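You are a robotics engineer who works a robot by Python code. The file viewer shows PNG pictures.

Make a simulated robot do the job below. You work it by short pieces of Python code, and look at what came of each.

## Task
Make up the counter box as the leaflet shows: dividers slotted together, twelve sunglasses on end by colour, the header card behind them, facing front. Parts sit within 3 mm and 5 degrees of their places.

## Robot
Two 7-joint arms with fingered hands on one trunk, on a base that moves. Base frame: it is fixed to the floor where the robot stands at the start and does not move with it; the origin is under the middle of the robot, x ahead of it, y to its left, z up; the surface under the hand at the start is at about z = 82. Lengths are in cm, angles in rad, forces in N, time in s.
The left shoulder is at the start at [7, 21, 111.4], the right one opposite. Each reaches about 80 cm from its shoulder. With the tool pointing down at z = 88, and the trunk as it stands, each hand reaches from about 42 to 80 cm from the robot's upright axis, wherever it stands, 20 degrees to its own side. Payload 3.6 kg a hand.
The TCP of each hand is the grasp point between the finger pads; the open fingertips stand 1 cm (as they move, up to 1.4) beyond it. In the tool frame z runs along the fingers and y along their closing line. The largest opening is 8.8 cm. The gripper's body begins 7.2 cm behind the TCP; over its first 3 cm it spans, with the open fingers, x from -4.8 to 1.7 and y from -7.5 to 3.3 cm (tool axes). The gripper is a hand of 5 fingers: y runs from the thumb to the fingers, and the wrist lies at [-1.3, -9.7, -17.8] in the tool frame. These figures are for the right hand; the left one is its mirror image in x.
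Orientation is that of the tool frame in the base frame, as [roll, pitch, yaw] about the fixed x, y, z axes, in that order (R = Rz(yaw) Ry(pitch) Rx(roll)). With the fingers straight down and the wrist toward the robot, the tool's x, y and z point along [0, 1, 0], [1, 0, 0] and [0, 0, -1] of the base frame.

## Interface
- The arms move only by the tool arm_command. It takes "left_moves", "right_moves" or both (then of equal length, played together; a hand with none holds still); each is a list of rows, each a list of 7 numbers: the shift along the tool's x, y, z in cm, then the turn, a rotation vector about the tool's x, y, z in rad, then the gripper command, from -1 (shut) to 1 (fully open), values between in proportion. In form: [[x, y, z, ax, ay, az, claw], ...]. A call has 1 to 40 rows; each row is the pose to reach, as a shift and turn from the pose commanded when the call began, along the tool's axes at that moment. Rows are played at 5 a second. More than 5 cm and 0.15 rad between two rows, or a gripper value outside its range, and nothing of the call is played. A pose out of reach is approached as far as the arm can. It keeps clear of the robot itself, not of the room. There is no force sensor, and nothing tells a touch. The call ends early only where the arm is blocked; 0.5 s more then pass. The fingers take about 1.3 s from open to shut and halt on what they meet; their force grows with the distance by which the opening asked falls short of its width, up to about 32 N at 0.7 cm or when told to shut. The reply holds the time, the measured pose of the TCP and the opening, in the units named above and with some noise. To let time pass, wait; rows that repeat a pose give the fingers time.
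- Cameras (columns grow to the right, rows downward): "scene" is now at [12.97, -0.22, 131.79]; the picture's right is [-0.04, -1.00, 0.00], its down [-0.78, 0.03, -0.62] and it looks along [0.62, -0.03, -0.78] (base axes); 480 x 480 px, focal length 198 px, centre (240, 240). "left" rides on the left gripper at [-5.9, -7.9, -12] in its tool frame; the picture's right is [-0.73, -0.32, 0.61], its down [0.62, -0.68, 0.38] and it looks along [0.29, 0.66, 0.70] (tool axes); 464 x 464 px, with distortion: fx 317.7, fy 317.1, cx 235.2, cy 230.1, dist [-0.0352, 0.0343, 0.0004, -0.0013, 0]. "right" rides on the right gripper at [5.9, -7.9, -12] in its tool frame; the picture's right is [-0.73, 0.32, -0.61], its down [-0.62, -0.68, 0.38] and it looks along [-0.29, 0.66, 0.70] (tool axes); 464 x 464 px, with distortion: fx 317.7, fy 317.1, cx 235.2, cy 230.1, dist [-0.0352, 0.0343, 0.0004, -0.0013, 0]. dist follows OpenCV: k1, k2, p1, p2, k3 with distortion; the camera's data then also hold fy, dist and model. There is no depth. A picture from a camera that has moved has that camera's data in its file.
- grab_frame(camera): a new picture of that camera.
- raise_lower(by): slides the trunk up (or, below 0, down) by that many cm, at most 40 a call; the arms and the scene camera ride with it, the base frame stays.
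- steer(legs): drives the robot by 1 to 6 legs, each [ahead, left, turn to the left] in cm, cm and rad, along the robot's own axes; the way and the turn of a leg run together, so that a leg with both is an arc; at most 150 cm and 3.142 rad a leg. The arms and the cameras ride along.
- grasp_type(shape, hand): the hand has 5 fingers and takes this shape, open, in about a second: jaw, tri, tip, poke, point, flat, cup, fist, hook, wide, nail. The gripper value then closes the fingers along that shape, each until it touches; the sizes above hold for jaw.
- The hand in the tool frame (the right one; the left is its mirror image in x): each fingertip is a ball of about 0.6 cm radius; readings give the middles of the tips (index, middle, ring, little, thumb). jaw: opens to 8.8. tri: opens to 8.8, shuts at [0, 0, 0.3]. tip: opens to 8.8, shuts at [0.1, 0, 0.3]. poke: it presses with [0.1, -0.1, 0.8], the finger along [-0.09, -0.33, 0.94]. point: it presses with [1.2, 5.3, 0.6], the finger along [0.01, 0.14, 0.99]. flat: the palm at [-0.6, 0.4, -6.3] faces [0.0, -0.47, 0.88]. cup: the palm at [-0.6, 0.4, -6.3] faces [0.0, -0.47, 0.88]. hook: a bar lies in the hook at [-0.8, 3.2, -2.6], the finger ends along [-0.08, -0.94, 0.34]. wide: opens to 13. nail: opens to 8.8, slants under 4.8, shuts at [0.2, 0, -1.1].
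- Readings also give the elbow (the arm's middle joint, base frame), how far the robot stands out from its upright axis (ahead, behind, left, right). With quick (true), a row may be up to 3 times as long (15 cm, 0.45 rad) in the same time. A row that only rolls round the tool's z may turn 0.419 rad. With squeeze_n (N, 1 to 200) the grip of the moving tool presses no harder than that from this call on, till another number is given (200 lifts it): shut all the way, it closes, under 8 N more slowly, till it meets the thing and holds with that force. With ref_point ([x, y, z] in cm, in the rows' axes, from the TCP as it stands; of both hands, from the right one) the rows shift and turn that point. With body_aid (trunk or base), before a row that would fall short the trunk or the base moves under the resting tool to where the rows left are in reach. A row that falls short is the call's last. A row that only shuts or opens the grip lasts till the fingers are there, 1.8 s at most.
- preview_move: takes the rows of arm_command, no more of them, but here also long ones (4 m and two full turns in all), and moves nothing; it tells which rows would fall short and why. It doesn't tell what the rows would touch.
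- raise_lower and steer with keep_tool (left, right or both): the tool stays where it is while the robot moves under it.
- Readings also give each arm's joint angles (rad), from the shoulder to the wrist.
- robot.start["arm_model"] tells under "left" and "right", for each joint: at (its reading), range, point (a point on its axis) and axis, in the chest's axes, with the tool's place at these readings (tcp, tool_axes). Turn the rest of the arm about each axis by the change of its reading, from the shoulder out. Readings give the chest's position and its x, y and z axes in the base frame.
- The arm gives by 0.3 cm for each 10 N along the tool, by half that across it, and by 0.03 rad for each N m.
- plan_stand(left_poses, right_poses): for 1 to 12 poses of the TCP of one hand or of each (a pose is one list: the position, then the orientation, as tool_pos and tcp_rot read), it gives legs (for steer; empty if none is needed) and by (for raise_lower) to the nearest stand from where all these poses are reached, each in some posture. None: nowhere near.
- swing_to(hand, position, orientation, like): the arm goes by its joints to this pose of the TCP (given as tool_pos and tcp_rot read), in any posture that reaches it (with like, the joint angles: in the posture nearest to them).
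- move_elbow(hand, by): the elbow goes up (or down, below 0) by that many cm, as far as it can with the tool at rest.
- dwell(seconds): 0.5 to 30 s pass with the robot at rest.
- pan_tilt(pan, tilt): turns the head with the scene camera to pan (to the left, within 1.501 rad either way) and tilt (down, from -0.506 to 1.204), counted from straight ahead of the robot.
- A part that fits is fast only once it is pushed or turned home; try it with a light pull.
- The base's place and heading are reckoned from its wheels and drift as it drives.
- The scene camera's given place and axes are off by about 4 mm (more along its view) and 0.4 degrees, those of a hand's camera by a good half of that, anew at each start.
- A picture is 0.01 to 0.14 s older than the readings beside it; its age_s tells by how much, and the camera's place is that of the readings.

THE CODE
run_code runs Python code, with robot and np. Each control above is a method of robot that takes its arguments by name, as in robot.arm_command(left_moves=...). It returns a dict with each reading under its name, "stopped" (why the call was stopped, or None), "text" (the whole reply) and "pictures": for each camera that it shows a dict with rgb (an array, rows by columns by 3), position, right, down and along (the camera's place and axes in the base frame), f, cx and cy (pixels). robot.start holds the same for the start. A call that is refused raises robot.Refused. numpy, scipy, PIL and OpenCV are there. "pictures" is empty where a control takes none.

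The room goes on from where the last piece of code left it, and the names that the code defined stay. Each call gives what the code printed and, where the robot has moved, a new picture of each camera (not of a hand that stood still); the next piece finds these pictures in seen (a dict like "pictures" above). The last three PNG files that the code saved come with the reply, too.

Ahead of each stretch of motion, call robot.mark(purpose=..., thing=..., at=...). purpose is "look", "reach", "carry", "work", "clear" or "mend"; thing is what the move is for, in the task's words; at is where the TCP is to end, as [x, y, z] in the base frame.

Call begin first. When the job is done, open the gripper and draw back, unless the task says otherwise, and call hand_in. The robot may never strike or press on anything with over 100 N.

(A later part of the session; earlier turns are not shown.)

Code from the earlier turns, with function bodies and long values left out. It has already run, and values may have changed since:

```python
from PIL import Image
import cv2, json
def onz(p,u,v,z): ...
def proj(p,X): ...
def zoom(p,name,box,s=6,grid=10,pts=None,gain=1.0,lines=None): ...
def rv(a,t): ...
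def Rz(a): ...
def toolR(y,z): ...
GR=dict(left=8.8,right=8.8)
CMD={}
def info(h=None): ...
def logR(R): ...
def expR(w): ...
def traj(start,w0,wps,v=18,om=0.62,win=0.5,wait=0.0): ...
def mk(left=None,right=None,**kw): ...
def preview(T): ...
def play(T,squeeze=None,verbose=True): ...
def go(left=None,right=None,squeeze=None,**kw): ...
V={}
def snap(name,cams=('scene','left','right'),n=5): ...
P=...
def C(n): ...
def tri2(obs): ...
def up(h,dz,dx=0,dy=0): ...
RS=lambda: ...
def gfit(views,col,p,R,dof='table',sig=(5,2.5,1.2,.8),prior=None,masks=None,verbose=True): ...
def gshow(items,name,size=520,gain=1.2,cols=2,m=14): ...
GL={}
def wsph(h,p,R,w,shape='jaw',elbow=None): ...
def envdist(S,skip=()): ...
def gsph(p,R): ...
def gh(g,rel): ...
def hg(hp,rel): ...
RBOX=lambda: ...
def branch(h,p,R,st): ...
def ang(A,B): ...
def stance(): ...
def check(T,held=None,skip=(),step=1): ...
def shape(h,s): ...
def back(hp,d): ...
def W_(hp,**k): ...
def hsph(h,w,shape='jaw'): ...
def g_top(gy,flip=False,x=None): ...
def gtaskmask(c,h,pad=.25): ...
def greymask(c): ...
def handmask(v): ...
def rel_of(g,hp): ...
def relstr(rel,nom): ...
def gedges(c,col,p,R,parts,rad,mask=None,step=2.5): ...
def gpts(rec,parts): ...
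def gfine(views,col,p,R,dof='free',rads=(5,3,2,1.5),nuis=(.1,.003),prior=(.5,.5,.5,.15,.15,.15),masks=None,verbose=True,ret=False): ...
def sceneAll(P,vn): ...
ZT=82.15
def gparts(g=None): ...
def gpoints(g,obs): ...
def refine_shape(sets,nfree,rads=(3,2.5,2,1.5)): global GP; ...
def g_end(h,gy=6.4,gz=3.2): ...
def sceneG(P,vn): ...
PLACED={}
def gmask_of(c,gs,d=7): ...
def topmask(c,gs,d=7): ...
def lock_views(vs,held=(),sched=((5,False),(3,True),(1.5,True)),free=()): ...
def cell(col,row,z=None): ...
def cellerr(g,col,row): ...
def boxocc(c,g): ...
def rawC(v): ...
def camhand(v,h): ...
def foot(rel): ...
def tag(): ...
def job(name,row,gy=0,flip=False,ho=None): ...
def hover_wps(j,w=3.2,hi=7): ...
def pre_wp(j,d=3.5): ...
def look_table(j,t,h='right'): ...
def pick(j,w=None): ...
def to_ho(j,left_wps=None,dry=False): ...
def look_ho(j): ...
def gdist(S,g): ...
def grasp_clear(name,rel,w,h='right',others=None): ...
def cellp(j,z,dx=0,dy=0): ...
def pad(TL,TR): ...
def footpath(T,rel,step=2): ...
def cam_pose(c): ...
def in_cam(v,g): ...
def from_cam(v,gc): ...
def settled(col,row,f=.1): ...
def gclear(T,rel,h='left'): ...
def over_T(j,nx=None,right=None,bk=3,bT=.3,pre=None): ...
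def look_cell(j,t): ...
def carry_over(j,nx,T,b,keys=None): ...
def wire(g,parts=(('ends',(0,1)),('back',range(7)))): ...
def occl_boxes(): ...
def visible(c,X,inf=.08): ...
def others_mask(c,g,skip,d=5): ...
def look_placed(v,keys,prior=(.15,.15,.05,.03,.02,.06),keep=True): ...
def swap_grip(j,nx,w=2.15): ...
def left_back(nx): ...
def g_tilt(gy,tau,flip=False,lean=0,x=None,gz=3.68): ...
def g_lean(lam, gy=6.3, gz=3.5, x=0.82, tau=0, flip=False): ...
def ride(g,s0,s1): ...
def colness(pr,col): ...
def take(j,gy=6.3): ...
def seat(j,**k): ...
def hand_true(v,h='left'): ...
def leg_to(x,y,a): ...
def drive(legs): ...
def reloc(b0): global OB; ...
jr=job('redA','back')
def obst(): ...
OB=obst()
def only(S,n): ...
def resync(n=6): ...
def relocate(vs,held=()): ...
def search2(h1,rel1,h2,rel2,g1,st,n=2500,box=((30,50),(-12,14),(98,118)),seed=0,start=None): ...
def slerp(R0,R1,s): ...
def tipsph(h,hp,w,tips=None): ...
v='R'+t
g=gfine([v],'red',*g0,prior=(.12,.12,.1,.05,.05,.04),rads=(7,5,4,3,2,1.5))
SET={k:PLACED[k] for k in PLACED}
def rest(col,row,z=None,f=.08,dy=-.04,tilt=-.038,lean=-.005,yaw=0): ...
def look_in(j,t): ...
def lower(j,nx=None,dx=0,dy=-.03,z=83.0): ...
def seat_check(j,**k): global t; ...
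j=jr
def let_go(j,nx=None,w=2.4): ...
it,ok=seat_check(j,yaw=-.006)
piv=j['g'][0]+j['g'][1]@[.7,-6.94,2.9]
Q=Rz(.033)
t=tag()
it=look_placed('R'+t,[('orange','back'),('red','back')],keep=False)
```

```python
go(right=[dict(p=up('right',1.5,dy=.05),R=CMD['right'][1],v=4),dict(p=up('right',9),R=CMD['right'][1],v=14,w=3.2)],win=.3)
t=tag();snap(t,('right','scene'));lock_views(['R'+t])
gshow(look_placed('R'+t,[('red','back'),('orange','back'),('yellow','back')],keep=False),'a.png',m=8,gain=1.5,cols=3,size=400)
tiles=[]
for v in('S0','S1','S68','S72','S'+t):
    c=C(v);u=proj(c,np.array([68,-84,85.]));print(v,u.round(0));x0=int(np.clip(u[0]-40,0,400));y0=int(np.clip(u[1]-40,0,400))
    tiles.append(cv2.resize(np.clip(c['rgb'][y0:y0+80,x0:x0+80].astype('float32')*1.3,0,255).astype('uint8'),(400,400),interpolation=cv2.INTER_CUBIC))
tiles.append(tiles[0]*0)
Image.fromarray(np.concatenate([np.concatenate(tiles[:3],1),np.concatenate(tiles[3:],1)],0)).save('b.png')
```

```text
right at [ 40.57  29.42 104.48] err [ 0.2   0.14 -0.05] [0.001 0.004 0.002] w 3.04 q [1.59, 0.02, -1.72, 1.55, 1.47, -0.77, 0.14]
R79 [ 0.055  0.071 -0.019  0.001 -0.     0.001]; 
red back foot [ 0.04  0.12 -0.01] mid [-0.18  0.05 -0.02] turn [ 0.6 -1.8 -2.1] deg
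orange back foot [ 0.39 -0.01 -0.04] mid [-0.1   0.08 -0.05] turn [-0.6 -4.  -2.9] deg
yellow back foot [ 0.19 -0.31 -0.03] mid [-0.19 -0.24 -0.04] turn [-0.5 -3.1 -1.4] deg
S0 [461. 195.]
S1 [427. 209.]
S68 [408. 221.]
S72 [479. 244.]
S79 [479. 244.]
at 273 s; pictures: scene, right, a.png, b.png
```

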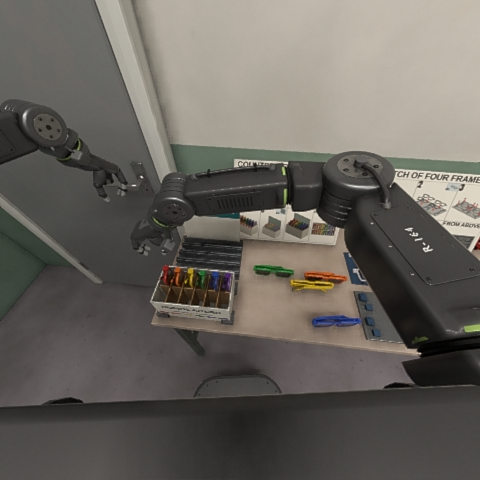

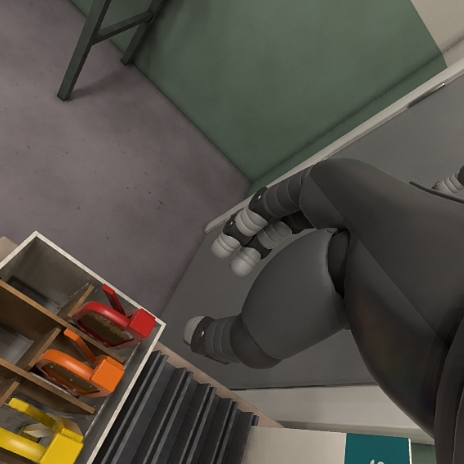

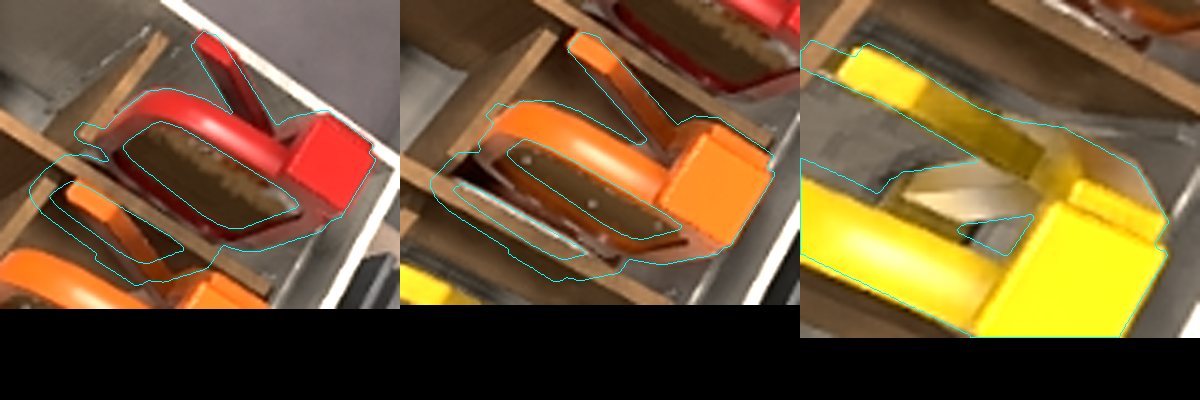

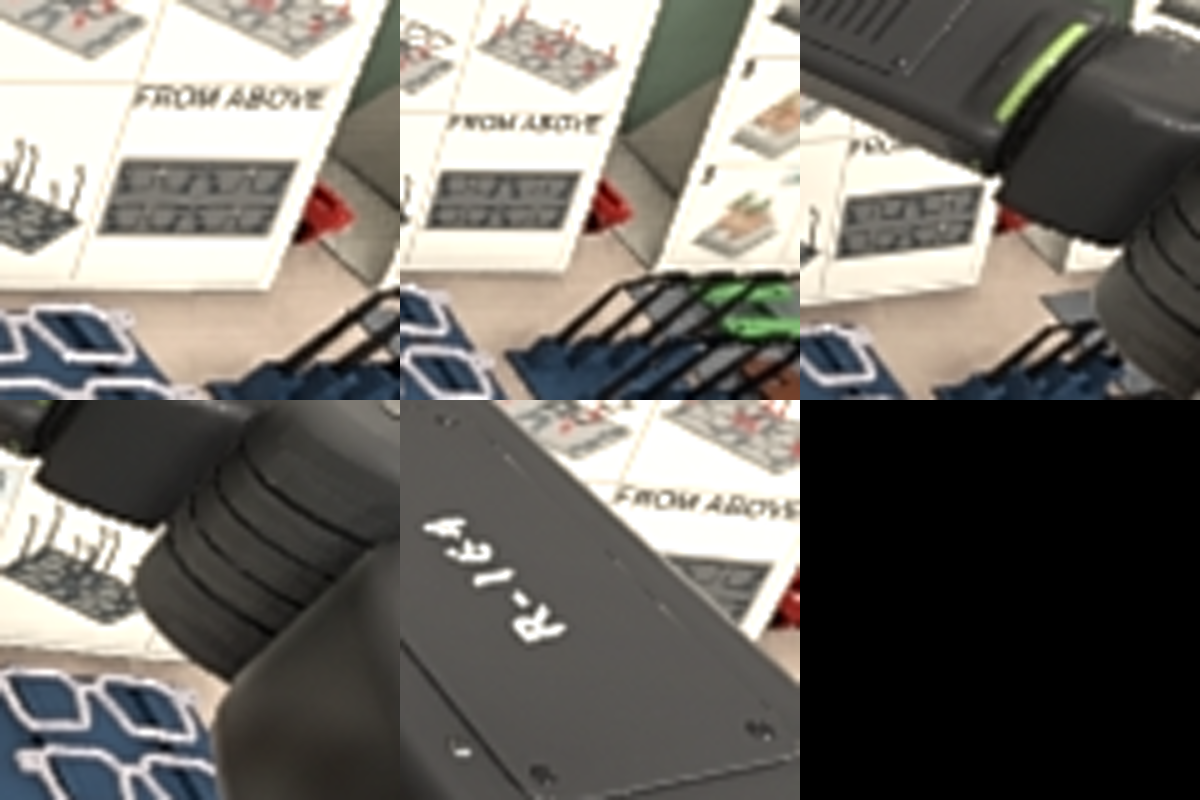

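```python
stC=(6,-70,0,126);st=stance()
hiB=(np.array([55,-86,107.]),g_top(0)[1]);cur=ride(hiB,stC,st);print(cur[0].round(1))
T=mk(right=[W_(cur)]);check(T);r=preview(T);assert 'every row' in r['text']
robot.mark(purpose='reach',thing='red sunglasses',at=[66,-84,86])
play(T)
print(leg_to(*stC[:3]))
drive([leg_to(*stC[:3])]);resync(1)
t=tag();snap(t)
zoom(C('S'+t),'a.png',(180,120,400,320),4.5,grid=20,gain=1.2)
zoom(C('R'+t),'b.png',(0,0,464,464),2,grid=40,gain=1.3)
```

```text
[ 51.2  -5.8 107. ]
15 rows {'right env': (6.92, 'boxfill:20', 0), 'right margin': (0.31, '', 14), 'hands': (11.5, '', 0)}
15 rows: every row is in reach
right fingertips at the last pose, as now bent (base frame): [[53.5, -4.8, 106.5], [53.5, -6.2, 106.5], [51.0, -7.9, 111.5], [51.1, -8.9, 112.1], [49.1, -6.0, 106.6]]
right at [ 51.34  -5.86 106.73] err [ 0.15 -0.09 -0.27] [ 0.    -0.001  0.   ] w 3.05 q [1.78, 0.92, -1.85, 2.19, 0.96, -1.25, 1.42]
[1.2412118750476524, -75.04163485646556, -0.122]
left drift [ 0.35  0.72 -0.02] [ 0.002  0.001 -0.005]
right drift [ 0.23  0.81 -0.06] [-0.001  0.003 -0.001]
[5.75, -70.37, 0.005] clock: 280.8
left_tool_pos: [63.01, -37.86, 110.98]
left_tcp_rot: [-2.89, -0.001, 1.149]
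left_width: 3.2
left_shape: tri
left_fingertips: [[-0.75, 2.16, 0.33], [0.67, 2.11, 0.3], [2.01, -0.58, -4.68],
left [ 0.35  0.72 -0.02] [ 0.002  0.001 -0.005] [0. 0. 0.]
right [ 0.23  0.81 -0.06] [-0.001  0.003 -0.001] [0. 0. 0.]
at 281 s; pictures: scene, right, left, a.png, b.png
```

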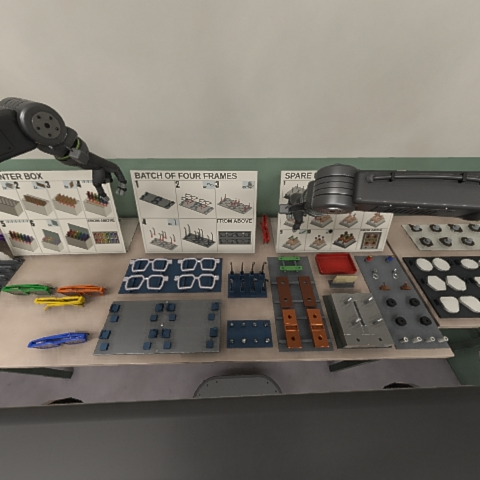

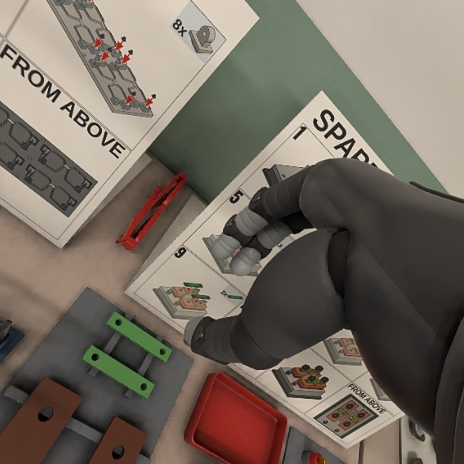

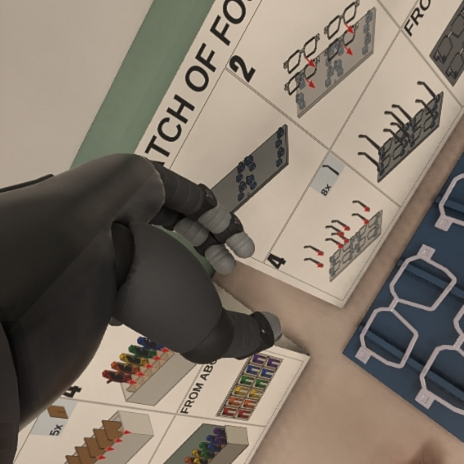

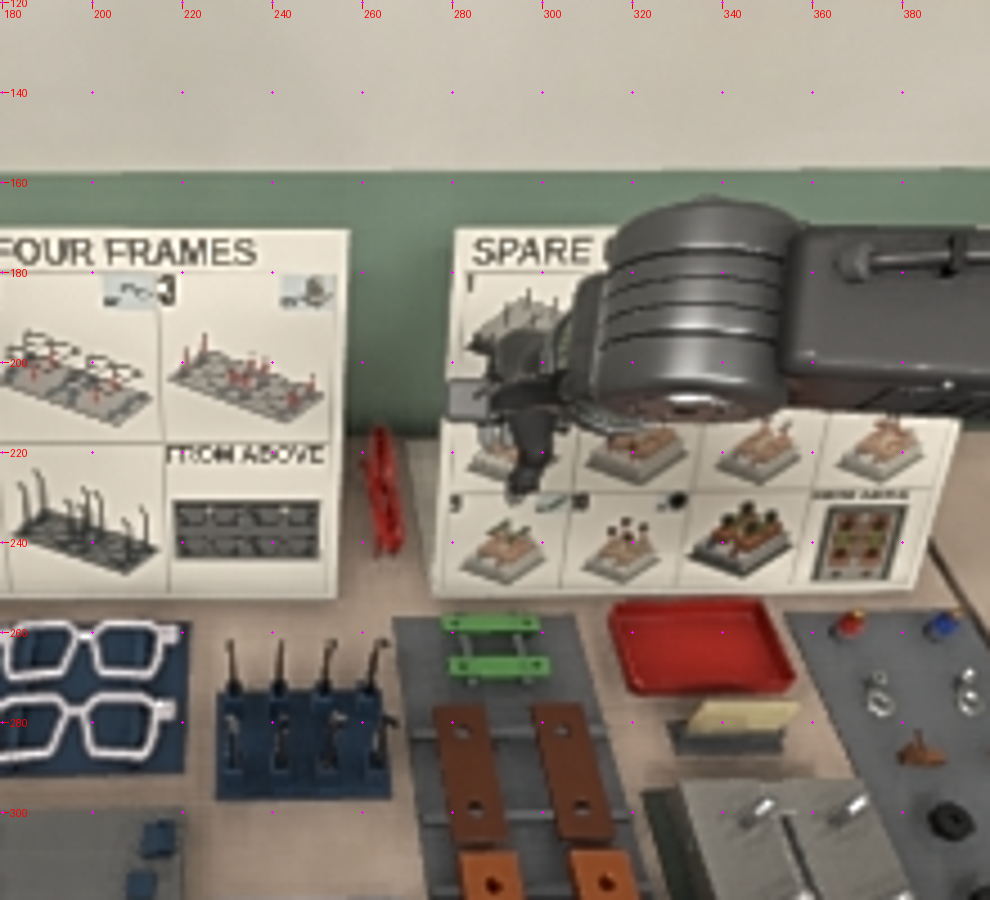

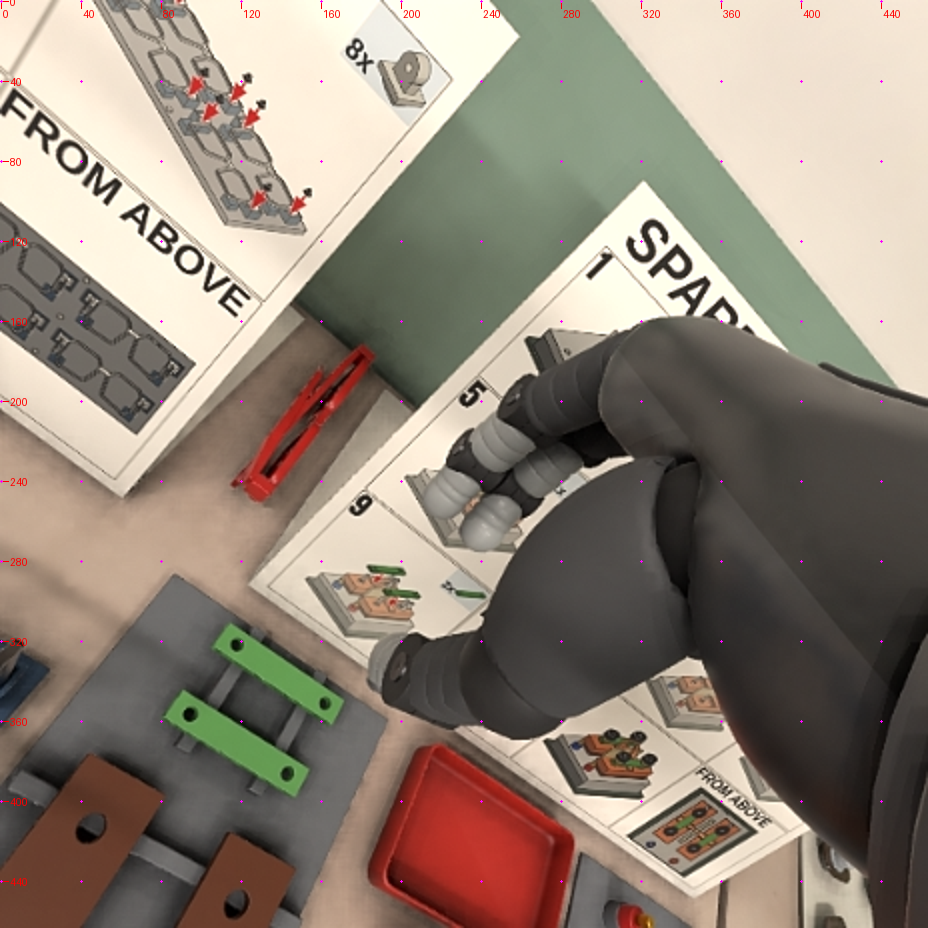

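```python
cS,cR=C('S'+t),C('R'+t)
n_=onz(cR,128,245,85.5);f_=onz(cR,182,177,85.5);print(n_.round(1),f_.round(1),np.linalg.norm(n_-f_))
mid=(n_+f_)/2;yaw=np.arctan2(*(n_-f_)[1::-1])-np.pi/2
for yw in(yaw,yaw+np.pi):
    R0=Rz(yw);p0=np.array([mid[0],mid[1],ZT])-R0@[.65,0,0]
    g=gfit(['R'+t],'red',p0,R0,sig=(4,2,1));g=gfine(['R'+t],'red',*g,'table')
    if yw==yaw: gA=g
gshow([('R'+t,*gA),('R'+t,*g)],'a.png',m=10,gain=1.5)
pts={'L1 foot':((61.5,248.5),(254.5,252.5)),'L1 top':((259.5,18),(257.3,170.5)),'L2 foot':((124,291),(275.7,251.5)),'L2 top':((321.5,90.5),(280.6,170.5))}
LP={}
for k,(a,b) in pts.items(): LP[k]=tri2({'R'+t:a,'S'+t:b});print(k,LP[k],'on table',onz(cR,*a,ZT).round(1))
for k,(a,b) in {'green bar far left':((116,311),(277.5,256.5)),'green bar right':((172,353),(299.5,258.5)),'tray corner':((215,372),(315.5,253.5))}.items(): print(k,tri2({'R'+t:a,'S'+t:b}))
```

```text
[ 66.2 -83.1  85.5] [ 80.1 -83.3  85.5] 13.864754429690295
red [ 73.14 -83.94  82.15] [0.    0.    1.561] res 0.2 sd [0.057 0.014 0.004]
fine red [ 73.04 -83.9   82.14] [ 0.    -0.     1.557] n [(137, 0.94)] med 0.23 sd [0.087 0.018 0.094 0.004 0.004 0.005] nuis []
red [ 73.19 -81.86  82.15] [-0.    -0.    -1.597] res 0.49 sd [0.048 0.013 0.003]
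fine red [ 73.01 -81.75  82.15] [ 0.     0.    -1.566] n [(100, 0.61)] med 0.65 sd [0.092 0.026 0.097 0.004 0.004 0.008] nuis []
L1 foot (array([ 62.56531253, -77.95349391,  82.66314993]), [array([0.1, 0.4]), array([-0.1, -0.1])]) on table [ 62.8 -77.9  82.2]
L1 top (array([ 77.26822005, -78.40989627, 108.71074149]), [array([-0.6, -0.1]), array([ 0.1, -0.1])]) on table [153.8 -73.5  82.2]
L2 foot (array([ 62.42975441, -86.10072139,  83.17016206]), [array([0.1, 0.1]), array([-0.1, -0. ])]) on table [ 62.9 -86.2  82.2]
L2 top (array([ 76.99065098, -86.19607129, 108.77270572]), [array([-1.4, -1.1]), array([ 0.5, -0.1])]) on table [ 153.4 -101.9   82.2]
green bar far left (array([ 60.03801823, -86.51408259,  83.25609407]), [array([-0.4, -0.5]), array([0.2, 0. ])])
green bar right (array([ 60.08215798, -95.35434158,  81.50987895]), [array([-0.8, -0.3]), array([ 0.3, -0.1])])
tray corner (array([  59.90753273, -100.30957415,   84.80437082]), [array([0.9, 0.1]), array([-0.3,  0.1])])
at 281 s; pictures: a.png
```

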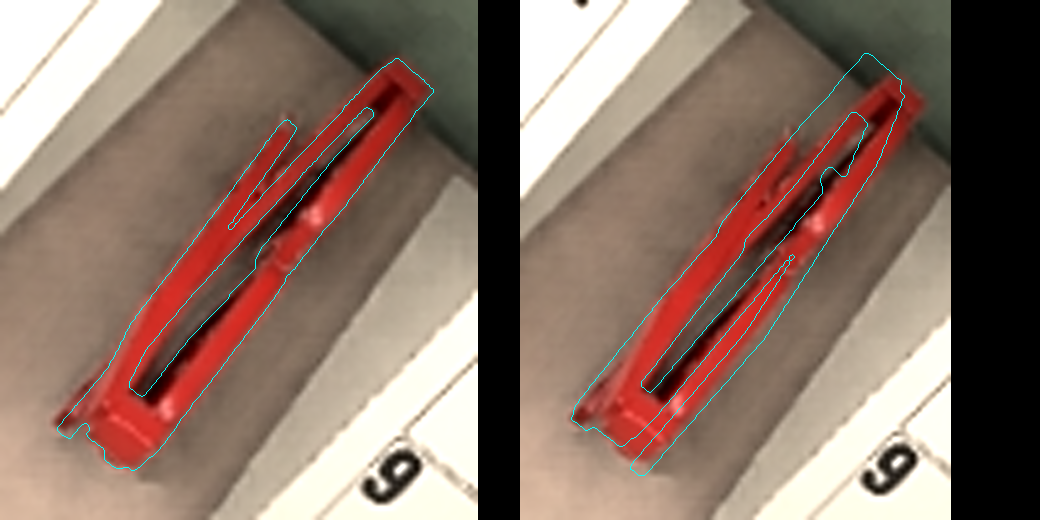

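```python
GL['redB']=(gA[0]*[1,1,0]+[0,0,ZT],Rz(1.557))
Rl=Rz(-.02)@rv([0,1,0],np.arctan2(14.6,26.3))
OBC={'table':(np.array([57,-80,0]),np.eye(3),[-30,-60,78],[28,60,ZT]),
 'L1':(np.array([62.6,-78.0,ZT]),Rl,[-.15,0,0],[.6,42,30.2]),'L2':(np.array([62.4,-86.15,ZT]),Rl,[-.15,-42,0],[.6,0,30.2]),
 'wall':(np.array([83,-80,0]),np.eye(3),[0,-200,0],[10,200,250])}
for k,(a,b) in {'plate corner':((87,288),(266.5,256.5)),'temple tip':((5,322),(265.5,261.5)),'brown':((46,378),(276,276)),'green2':((93,346),(279,265))}.items(): print(k,tri2({'R'+t:a,'S'+t:b}))
OBC['kit']=(np.array([0,0,0.]),np.eye(3),[28,-118,82],[61.5,-81,85.5]);OBC['temples']=(np.array([0,0,0.]),np.eye(3),[42,-81,82],[56,-66,96])
OB_box=OB;OB=OBC;st=stance()
def relB(gy,gz,lam,al,x=.82,ro=0): return np.array([x,gy,gz]),rv([1,0,0],-lam)@toolR([1,0,0],[0,0,-1])@rv([1,0,0],al)@rv([0,0,1],ro)
res=[]
for gy in(6.3,6.6):
  for lam in(.5,.65,.8,.95):
    for al in(-.4,-.3,-.2,-.1,0,.1,.2):
        rel=relB(gy,3.5,lam,al);gp=gh(GL['redB'],rel)
        d=min(envdist(wsph('right',*back(gp,e),2.5,'tri')) for e in(0,.5,1,1.5,2.5))
        res.append((d,gy,lam,al,gdist(wsph('right',*gp,2.5,'tri'),GL['redB'])))
for r in sorted(res,key=lambda r:-r[0][0])[:16]:
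    gp=gh(GL['redB'],relB(r[1],3.5,r[2],r[3]));print(r,branch('right',*gp,st)[:2])
```

```text
plate corner (array([ 60.73505244, -82.56687438,  82.32947525]), [array([-0.5, -0.8]), array([0.3, 0.1])])
temple tip (array([ 51.92058187, -79.55347329,  93.20716036]), [array([2.6, 4.9]), array([-1.1, -0.5])])
brown (array([ 51.5001086 , -84.55637942,  83.98717173]), [array([-0.4, -0.4]), array([0.1, 0. ])])
green2 (array([ 55.57437911, -86.26367238,  84.48334984]), [array([-1.1, -1. ]), array([0.4, 0. ])])
((-0.34, 'L2:22'), 6.3, 0.5, 0.1, (0.17, 5)) (0.7124499335953147, array([ 0.86786385,  0.58625615, -1.16841831,  1.2914159 ,  1.27741543,
       -0.70127007, -1.19208447]))
((-0.35, 'L2:22'), 6.3, 0.65, 0.1, (0.18, 5)) (0.7503994010795765, array([ 0.68554571,  0.57303636, -0.95646496,  1.38438996,  1.0463974 ,
       -0.6633206 , -1.21772852]))
((-0.35, 'L2:22'), 6.3, 0.8, 0.1, (0.2, 5)) (0.7151590180373746, array([ 0.43421484,  0.43360737, -0.59133441,  1.44322846,  0.85404202,
       -0.69856098, -1.44449779]))
((-0.35, 'L2:22'), 6.3, 0.95, 0.1, (0.2, 5)) (0.7166751505228904, array([ 0.30620468,  0.34093685, -0.43363302,  1.46909666,  0.81111752,
       -0.61667515, -1.66005886]))
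((-0.35, 'L2:22'), 6.6, 0.5, 0.1, (0.21, 5)) (0.7120616495821461, array([ 0.86142753,  0.59366411, -1.16642734,  1.30836122,  1.26609461,
       -0.70165835, -1.17924476]))
((-0.35, 'L2:22'), 6.6, 0.65, 0.1, (0.2, 5)) (0.7488512890869266, array([ 0.67756478,  0.5789931 , -0.95389142,  1.39977905,  1.03601696,
       -0.66486871, -1.20667634]))
((-0.35, 'L2:22'), 6.6, 0.8, 0.1, (0.21, 5)) (0.7131965152949946, array([ 0.42468577,  0.43738669, -0.58891616,  1.45752435,  0.84669708,
       -0.70052348, -1.43681045]))
((-0.35, 'L2:22'), 6.6, 0.95, 0.1, (0.21, 5)) (0.7182735710433071, array([ 0.2963824 ,  0.34364731, -0.43179794,  1.48260773,  0.80425059,
       -0.61827357, -1.65319966]))
((-0.46, 'L1:7'), 6.3, 0.8, 0.2, (0.11, 5)) (0.7553370573594491, array([ 0.52724173,  0.50913226, -0.80099569,  1.47683361,  0.64818829,
       -0.65838294, -1.09216905]))
((-0.46, 'L1:7'), 6.6, 0.65, 0.2, (0.14, 5)) (0.7344319865879768, array([ 0.81486723,  0.61502722, -1.18902502,  1.43210044,  0.86721122,
       -0.63443199, -0.88522947]))
((-0.47, 'L1:7'), 6.3, 0.65, 0.2, (0.09, 5)) (0.7316006691887565, array([ 0.82081235,  0.60855885, -1.19034659,  1.41704407,  0.8786407 ,
       -0.63160067, -0.89719255]))
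((-0.5, 'L1:7'), 6.6, 0.5, 0.2, (0.15, 5)) (0.755960564148029, array([ 1.00343813,  0.60329299, -1.40152341,  1.33904932,  1.16057996,
       -0.65596056, -0.92165852]))
((-0.53, 'L2:22'), 6.3, 0.5, 0, (0.23, 5)) (0.7381579229495085, array([ 0.85208115,  0.59569709, -1.14376413,  1.24449965,  1.49256761,
       -0.67556208, -1.40754039]))
((-0.53, 'L2:22'), 6.3, 0.65, 0, (0.24, 5)) (0.7361777079431387, array([ 0.67408717,  0.58063826, -0.92699494,  1.33585843,  1.28408856,
       -0.63617771, -1.45236375]))
((-0.53, 'L2:22'), 6.3, 0.8, 0, (0.23, 5)) (0.7180930324765411, array([ 0.43414884,  0.43951465, -0.55692261,  1.39371827,  1.08542446,
       -0.69562697, -1.66284865]))
((-0.53, 'L2:22'), 6.3, 0.95, 0, (0.23, 5)) (0.7445166143268981, array([ 0.31376539,  0.34580598, -0.39507222,  1.41949437,  1.06336133,
       -0.64451661, -1.89822198]))
at 281 s; pictures: none, as the robot has not moved
```

```python
def showsph(v,h,w,box,name,s=7,gain=1.8):
    c=C(v);S=wsph(h,*V[v]['pose_'+h],w,'tri');x0,y0,x1,y1=box
    im=cv2.resize(np.clip(c['rgb'][y0:y1,x0:x1].astype('float32')*gain,0,255).astype('uint8'),None,fx=s,fy=s,interpolation=cv2.INTER_CUBIC)
    for i in[0,1,2,3,5,6,7,8,20,21,22,23,24,25]:
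        u=proj(c,S[i,:3]);d=(S[i,:3]-c['position'])@c['along'];cv2.circle(im,tuple(((u-[x0,y0]+.5)*s).astype(int).tolist()),int(S[i,3]*317/d*s),(0,255,255),1)
    Image.fromarray(im).save(name)
showsph('L51','right',3.05,(210,110,330,230),'a.png')
showsph('L58','right',3.15,(0,20,110,170),'b.png',s=6)
showsph('R74','left',2.0,(100,290,260,440),'c.png',s=6)
```

```text
at 281 s; pictures: a.png, b.png, c.png
```

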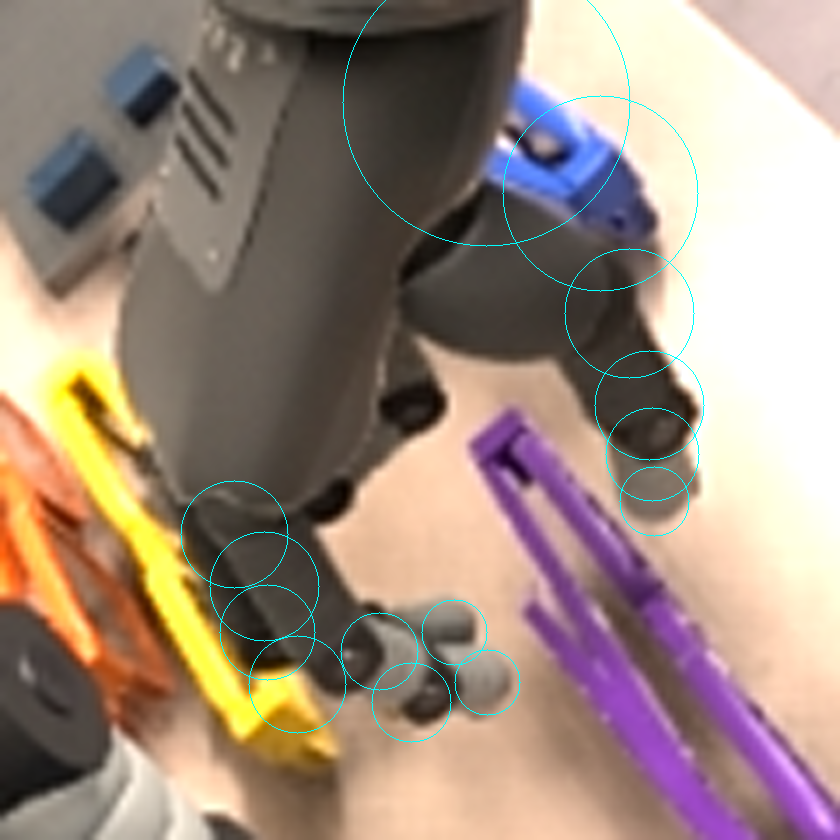

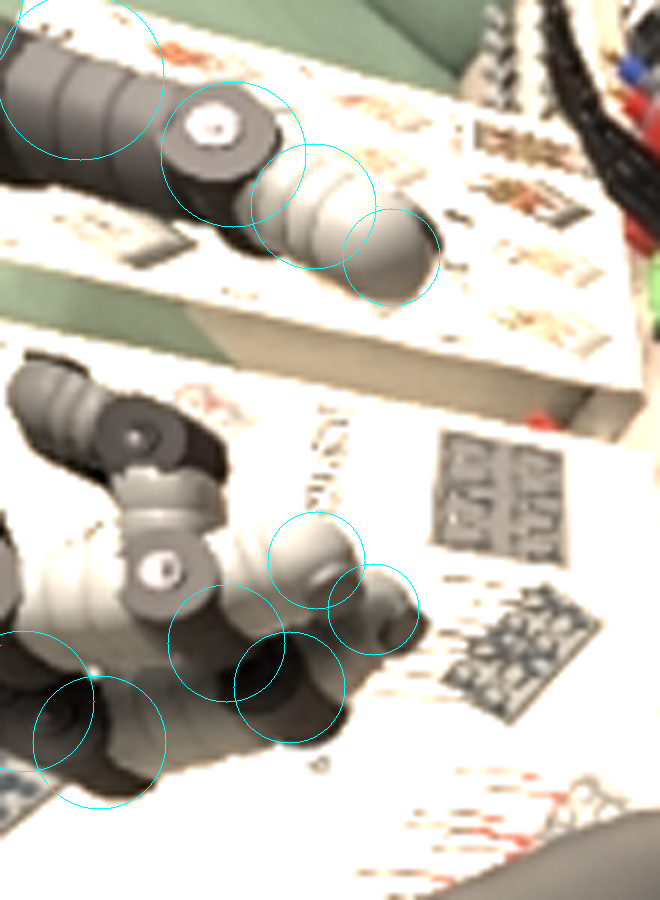

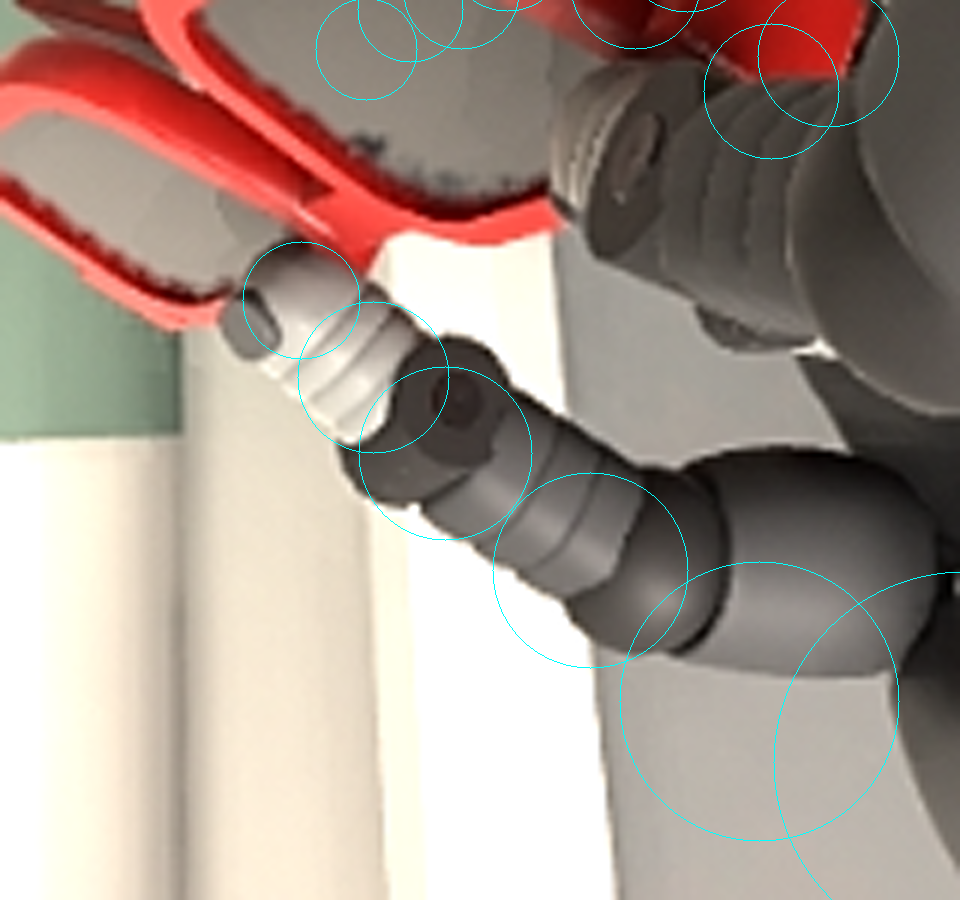

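```python
zoom(C('R57'),'a.png',(175,160,335,375),4.5,grid=10,gain=1.7)
zoom(C('L58'),'b.png',(0,20,110,170),6.5,grid=10,gain=1.2)
zoom(C('L57'),'c.png',(20,80,190,190),6,grid=10,gain=1.3)
```

```text
at 281 s; pictures: a.png, b.png, c.png
```

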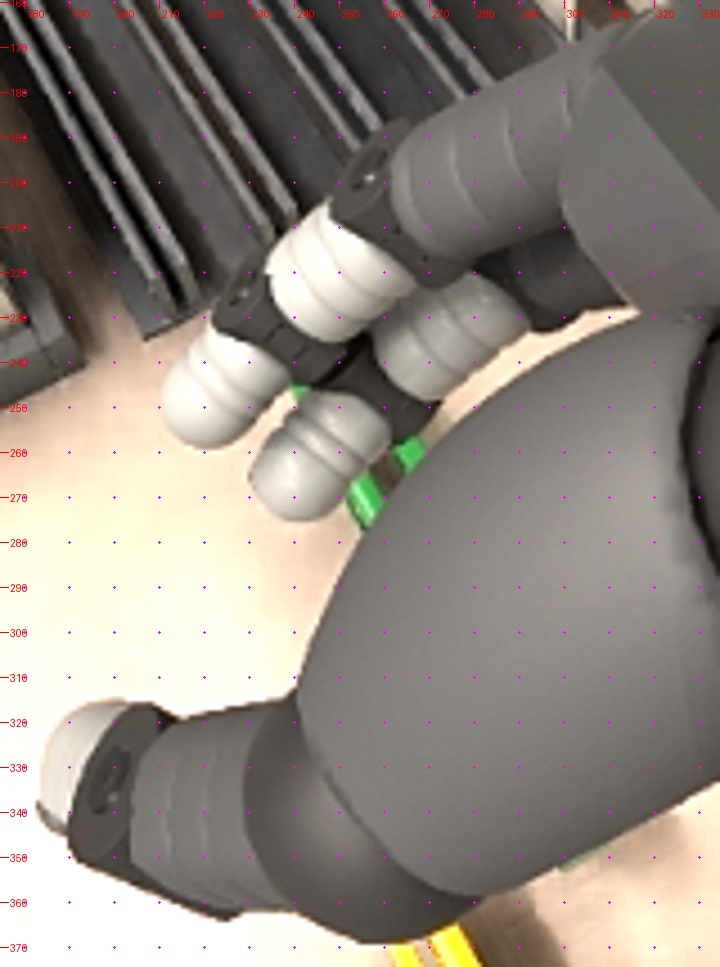

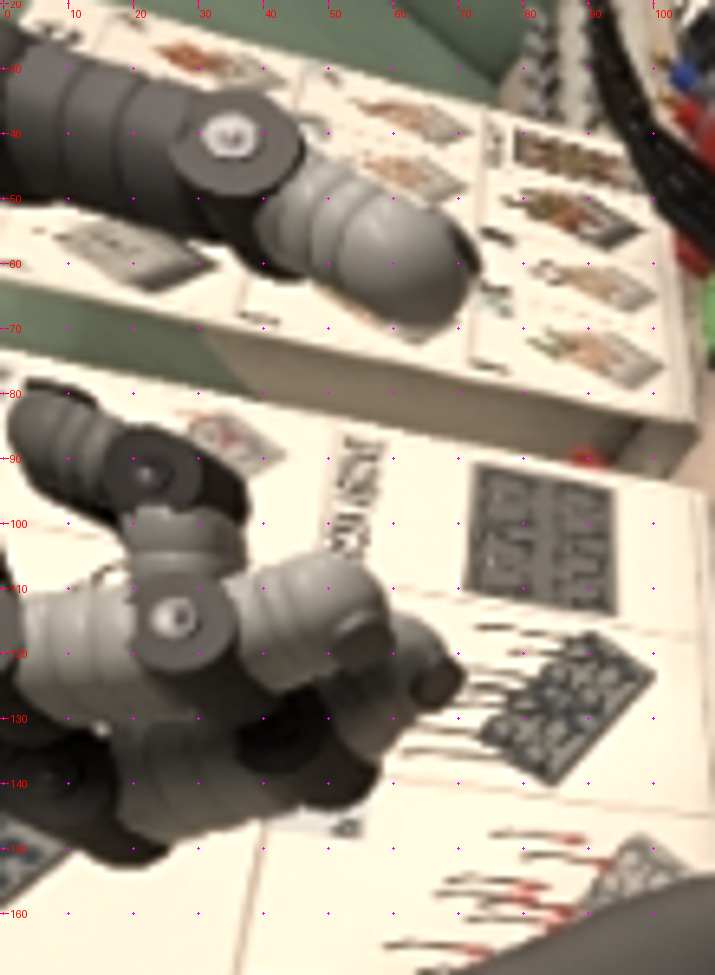

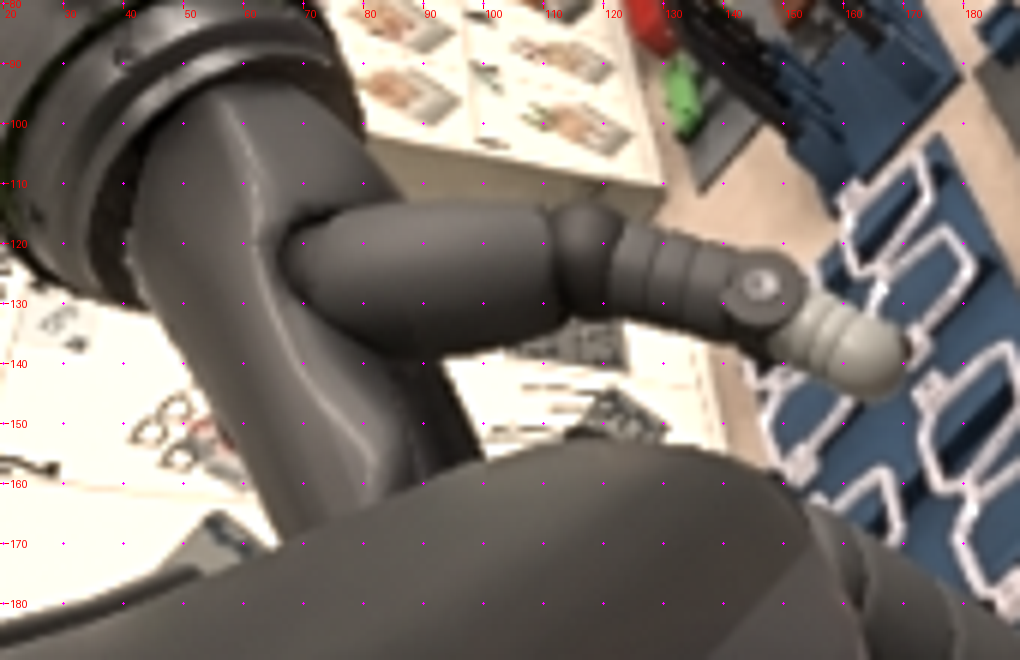

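```python
hp=V['R57']['pose_right'];tl=lambda X:(hp[1].T@(X-hp[0])).round(2)
print(np.array(V['R57']['tips_right']))
for k,o in {'thumb screw':{'R57':(199.5,333.5),'L58':(35,40.5),'L57':(146,126.5)},'thumb base ball':{'R57':(256,343),'L57':(116.5,122.7)},'thumb tip':{'R57':(196,328),'L58':(62,60),'L57':(163,139)},
            'index DIP screw':{'R57':(228.5,225),'L58':(26.5,114.5)},'index tip':{'R57':(221.5,247),'L58':(51,112.5)}}.items():
    X,r_=tri2(o);print(k,tl(X),np.round(r_,1).tolist())
c=C('R57')
# PIP screw lies in the plane x = 1.4 of the tool
def on_toolx(c,uv,x):
    a=onz(c,*uv,90);o=np.array(c['position']);A,O=hp[1].T@(a-hp[0]),hp[1].T@(o-hp[0]);s=(x-O[0])/(A[0]-O[0]);return (O+s*(A-O)).round(2)
print([on_toolx(c,(257,199.5),x) for x in(1.3,1.45,1.6)],[on_toolx(c,(228.5,225),x) for x in(1.3,1.45)])
d=np.linalg.norm(C('L58')['position']-tri2({'R57':(199.5,333.5),'L58':(35,40.5)})[0]);print('disc r',10/317*d*np.cos(.7)**1.0,d)
```

```text
[[ 0.66  2.22  0.32]
 [-0.74  2.2   0.35]
 [-2.08 -0.64 -4.71]
 [-3.03 -0.73 -5.2 ]
 [ 0.   -2.33  0.25]]
thumb screw [ 0.82 -3.13 -1.55] [[-0.6, 0.9], [-0.2, -0.6], [-0.1, 0.7]]
thumb base ball [ 0.25 -3.53 -4.49] [[1.6, -1.8], [0.5, -0.6]]
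thumb tip [ 0.27 -2.26  0.15] [[-0.3, 1.0], [-1.0, -0.9], [0.4, 0.9]]
index DIP screw [ 1.49  2.74 -0.97] [[0.0, -0.1], [0.0, -0.0]]
index tip [0.85 2.21 0.24] [[-1.0, 1.3], [-0.9, 0.8]]
[array([ 1.3 ,  3.92, -2.47]), array([ 1.45,  3.53, -2.8 ]), array([ 1.6 ,  3.13, -3.12])] [array([ 1.3 ,  3.19, -0.48]), array([ 1.45,  2.82, -0.87])]
disc r 0.7408810879053127 30.706897288162605
at 281 s; pictures: none, as the robot has not moved
```

```python
hsph0=hsph
def hsph(h,w,shape='jaw'):
    L=hsph0(h,w,shape);a=w/2;s=1 if h=='right' else -1
    if shape=='tri':
        L[1]=[s*.8,a+1.25,-.95,.68];L[2]=[s*.8,a*.8+2.3,-2.8,.78]
        L[20]=[0,-a-.68,.25,.62];L[21]=[0,-a*.87-1.3,-.65,.68];L[22]=[0,-a*.75-1.87,-1.55,.8];L[23]=[0,-a*.6-2.33,-3,.75];L[24]=[0,-a*.4-2.87,-4.5,1.0];L[25]=[0,-3.2,-7,1.7]
    return L
showsph('R74','left',2.0,(100,290,260,440),'c.png',s=5)
res=[]
for w in(2.2,2.45):
 for gy in(6.3,6.55):
  for lam in(.65,.8,.95):
   for x in(.82,.95,1.05):
    for al in(0,.06,.12,.18):
        rel=relB(gy,3.5,lam,al,x);gp=gh(GL['redB'],rel)
        path=[(gp[0]+GL['redB'][1]@rv([1,0,0],-lam)@[0,0,e],gp[1]) for e in(0,.5,1,1.5,2.5)]
        d=min(envdist(wsph('right',*p_,w,'tri')) for p_ in path);dg=min(gdist(wsph('right',*p_,w,'tri'),GL['redB']) for p_ in path)
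        res.append((min(d[0],dg[0]),w,gy,lam,x,al,d,dg))
for r in sorted(res,key=lambda r:-r[0])[:14]: print(r)
```

```text
(-0.03, 2.2, 6.3, 0.65, 0.95, 0.06, (-0.03, 'L1:7'), (0.19, 5))
(-0.03, 2.2, 6.3, 0.8, 0.95, 0.06, (-0.03, 'L2:22'), (0.2, 5))
(-0.03, 2.2, 6.3, 0.8, 1.05, 0, (-0.03, 'L2:22'), (0.13, 20))
(-0.03, 2.2, 6.3, 0.95, 0.95, 0.06, (-0.03, 'L2:22'), (0.19, 5))
(-0.03, 2.2, 6.3, 0.95, 1.05, 0, (-0.03, 'L2:22'), (0.14, 20))
(-0.03, 2.2, 6.55, 0.65, 0.95, 0.06, (-0.03, 'L2:22'), (0.2, 5))
(-0.03, 2.2, 6.55, 0.65, 1.05, 0, (-0.03, 'L2:22'), (0.13, 20))
(-0.03, 2.2, 6.55, 0.8, 0.95, 0.06, (-0.03, 'L2:22'), (0.21, 5))
(-0.03, 2.2, 6.55, 0.8, 1.05, 0, (-0.03, 'L2:22'), (0.15, 20))
(-0.04, 2.2, 6.3, 0.65, 1.05, 0, (-0.04, 'L2:23'), (0.14, 20))
(-0.04, 2.2, 6.55, 0.8, 1.05, 0.06, (-0.04, 'L1:7'), (0.17, 20))
(-0.05, 2.2, 6.3, 0.65, 0.82, 0.12, (-0.05, 'L1:7'), (0.02, 5))
(-0.05, 2.2, 6.3, 0.8, 0.82, 0.12, (-0.05, 'L2:22'), (0.04, 5))
(-0.05, 2.2, 6.3, 0.95, 0.82, 0.12, (-0.05, 'L2:22'), (0.04, 5))
at 281 s; pictures: c.png
```

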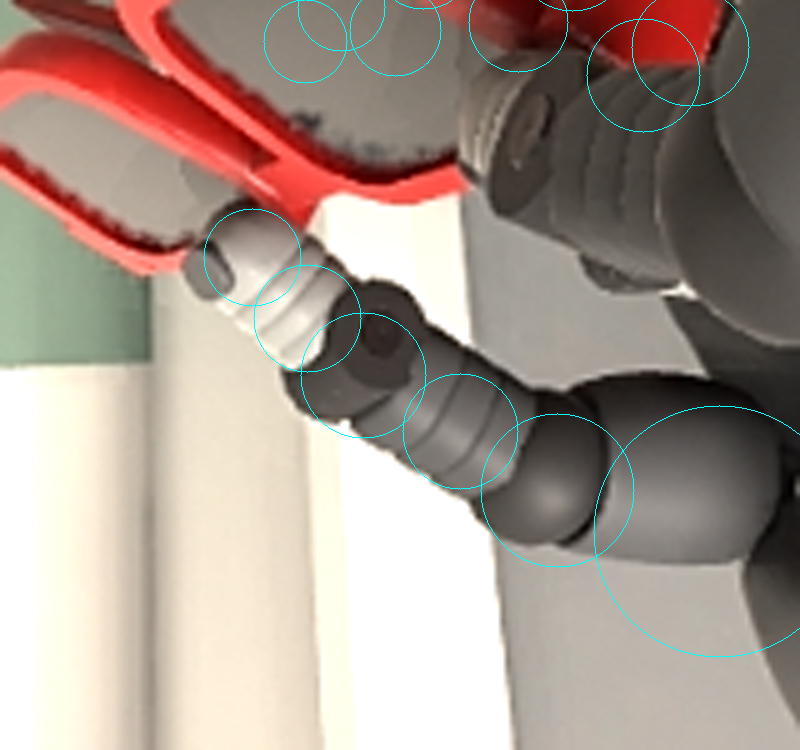

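```python
relBB=relB(6.45,3.52,.8,.07,.97);gp=gh(GL['redB'],relBB);print(gp[0].round(2))
print([ (e,envdist(wsph('right',gp[0]+[0,0,e],gp[1],2.3,'tri')),gdist(wsph('right',gp[0]+[0,0,e],gp[1],2.3,'tri'),GL['redB'])) for e in(0,.5,1,1.5,2,3,4.5)])
T=mk(right=[dict(p=gp[0]+[-7,0,13],R=slerp(CMD['right'][1],gp[1],.8),w=2.3),dict(p=gp[0]+[-2,0,6.5],R=gp[1]),dict(p=gp[0]+[0,0,4.5],R=gp[1],v=6)]);check(T);r=preview(T);assert 'every row' in r['text']
print(branch('right',*gp,stance()))
robot.mark(purpose='reach',thing='red sunglasses',at=gp[0].round(1).tolist())
play(T);info()
t=tag();snap(t,('right','scene'))
def look_gap(t):
    v='R'+t;c=C(v);o1,Rl,_,_=OBC['L1'];o2=OBC['L2'][0]
    jb=job('redB','front');it=look_table(jb,t);gshow([it],'b.png',m=20,gain=1.5)
    zoom(c,'a.png',(0,0,464,464),2.2,grid=20,gain=1.3,lines=[(o1,o1+Rl@[0,0,14]),(o2,o2+Rl@[0,0,9])])
look_gap(t)
```

```text
[ 66.6  -82.84  85.67]
[(0, (-0.09, 'L1:7'), (0.26, 5)), (0.5, (-0.03, 'L2:22'), (0.29, 20)), (1, (-0.02, 'L2:22'), (0.38, 20)), (1.5, (0.04, 'L2:22'), (0.51, 0)), (2, (0.16, 'L2:22'), (0.74, 0)), (3, (0.48, 'L2:21'), (1.51, 0)), (4.5, (0.77, 'L2:21'), (2.84, 0))]
19 rows {'right env': (0.77, 'L2:21', 18), 'right margin': (0.32, '', 0), 'hands': (34.57, '', 0)}
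19 rows: every row is in reach
right fingertips at the last pose, as now bent (base frame): [[66.6, -80.6, 89.2], [67.6, -80.7, 90.2], [64.8, -83.0, 94.8], [65.0, -83.1, 96.0], [66.7, -85.1, 90.0]]
(0.7191056445437569, array([ 0.4300757 ,  0.43639669, -0.58255633,  1.43780537,  0.91454908,
       -0.69461436, -1.49926291]), array([  27.29209345, -102.61195441,  100.99411083]))
right at [ 66.68 -82.77  90.03] err [ 0.08  0.07 -0.14] [ 0.001 -0.001  0.002] w 2.3 q [1.41, 0.69, -2.08, 1.56, -0.0, -0.19, 0.48]
left [62.9, -37.93, 111.04] [-2.89, -0.001, 1.149] w 3.2 q [1.94, 0.99, -1.97, 1.48, 1.77, -1.11, 0.02] elb [31.09, -25.06, 132.36]
right [66.68, -82.77, 90.03] [-3.073, 0.801, 3.129] w 2.3 q [1.41, 0.69, -2.08, 1.56, -0.0, -0.19, 0.48] elb [37.86, -108.86, 120.92]
clock 284.9 chest [6.33, -70.19, 126.34] [5.75, -70.37, 0.005]
fine red [ 72.72 -83.89  82.08] [ 0.004 -0.003  1.576] n [(139, 0.67)] med 0.4 sd [0.07  0.034 0.051 0.004 0.004 0.004] nuis []
redB moved by [-0.32  0.01  0.  ] 0.019
at 285 s; pictures: scene, right, b.png, a.png
```

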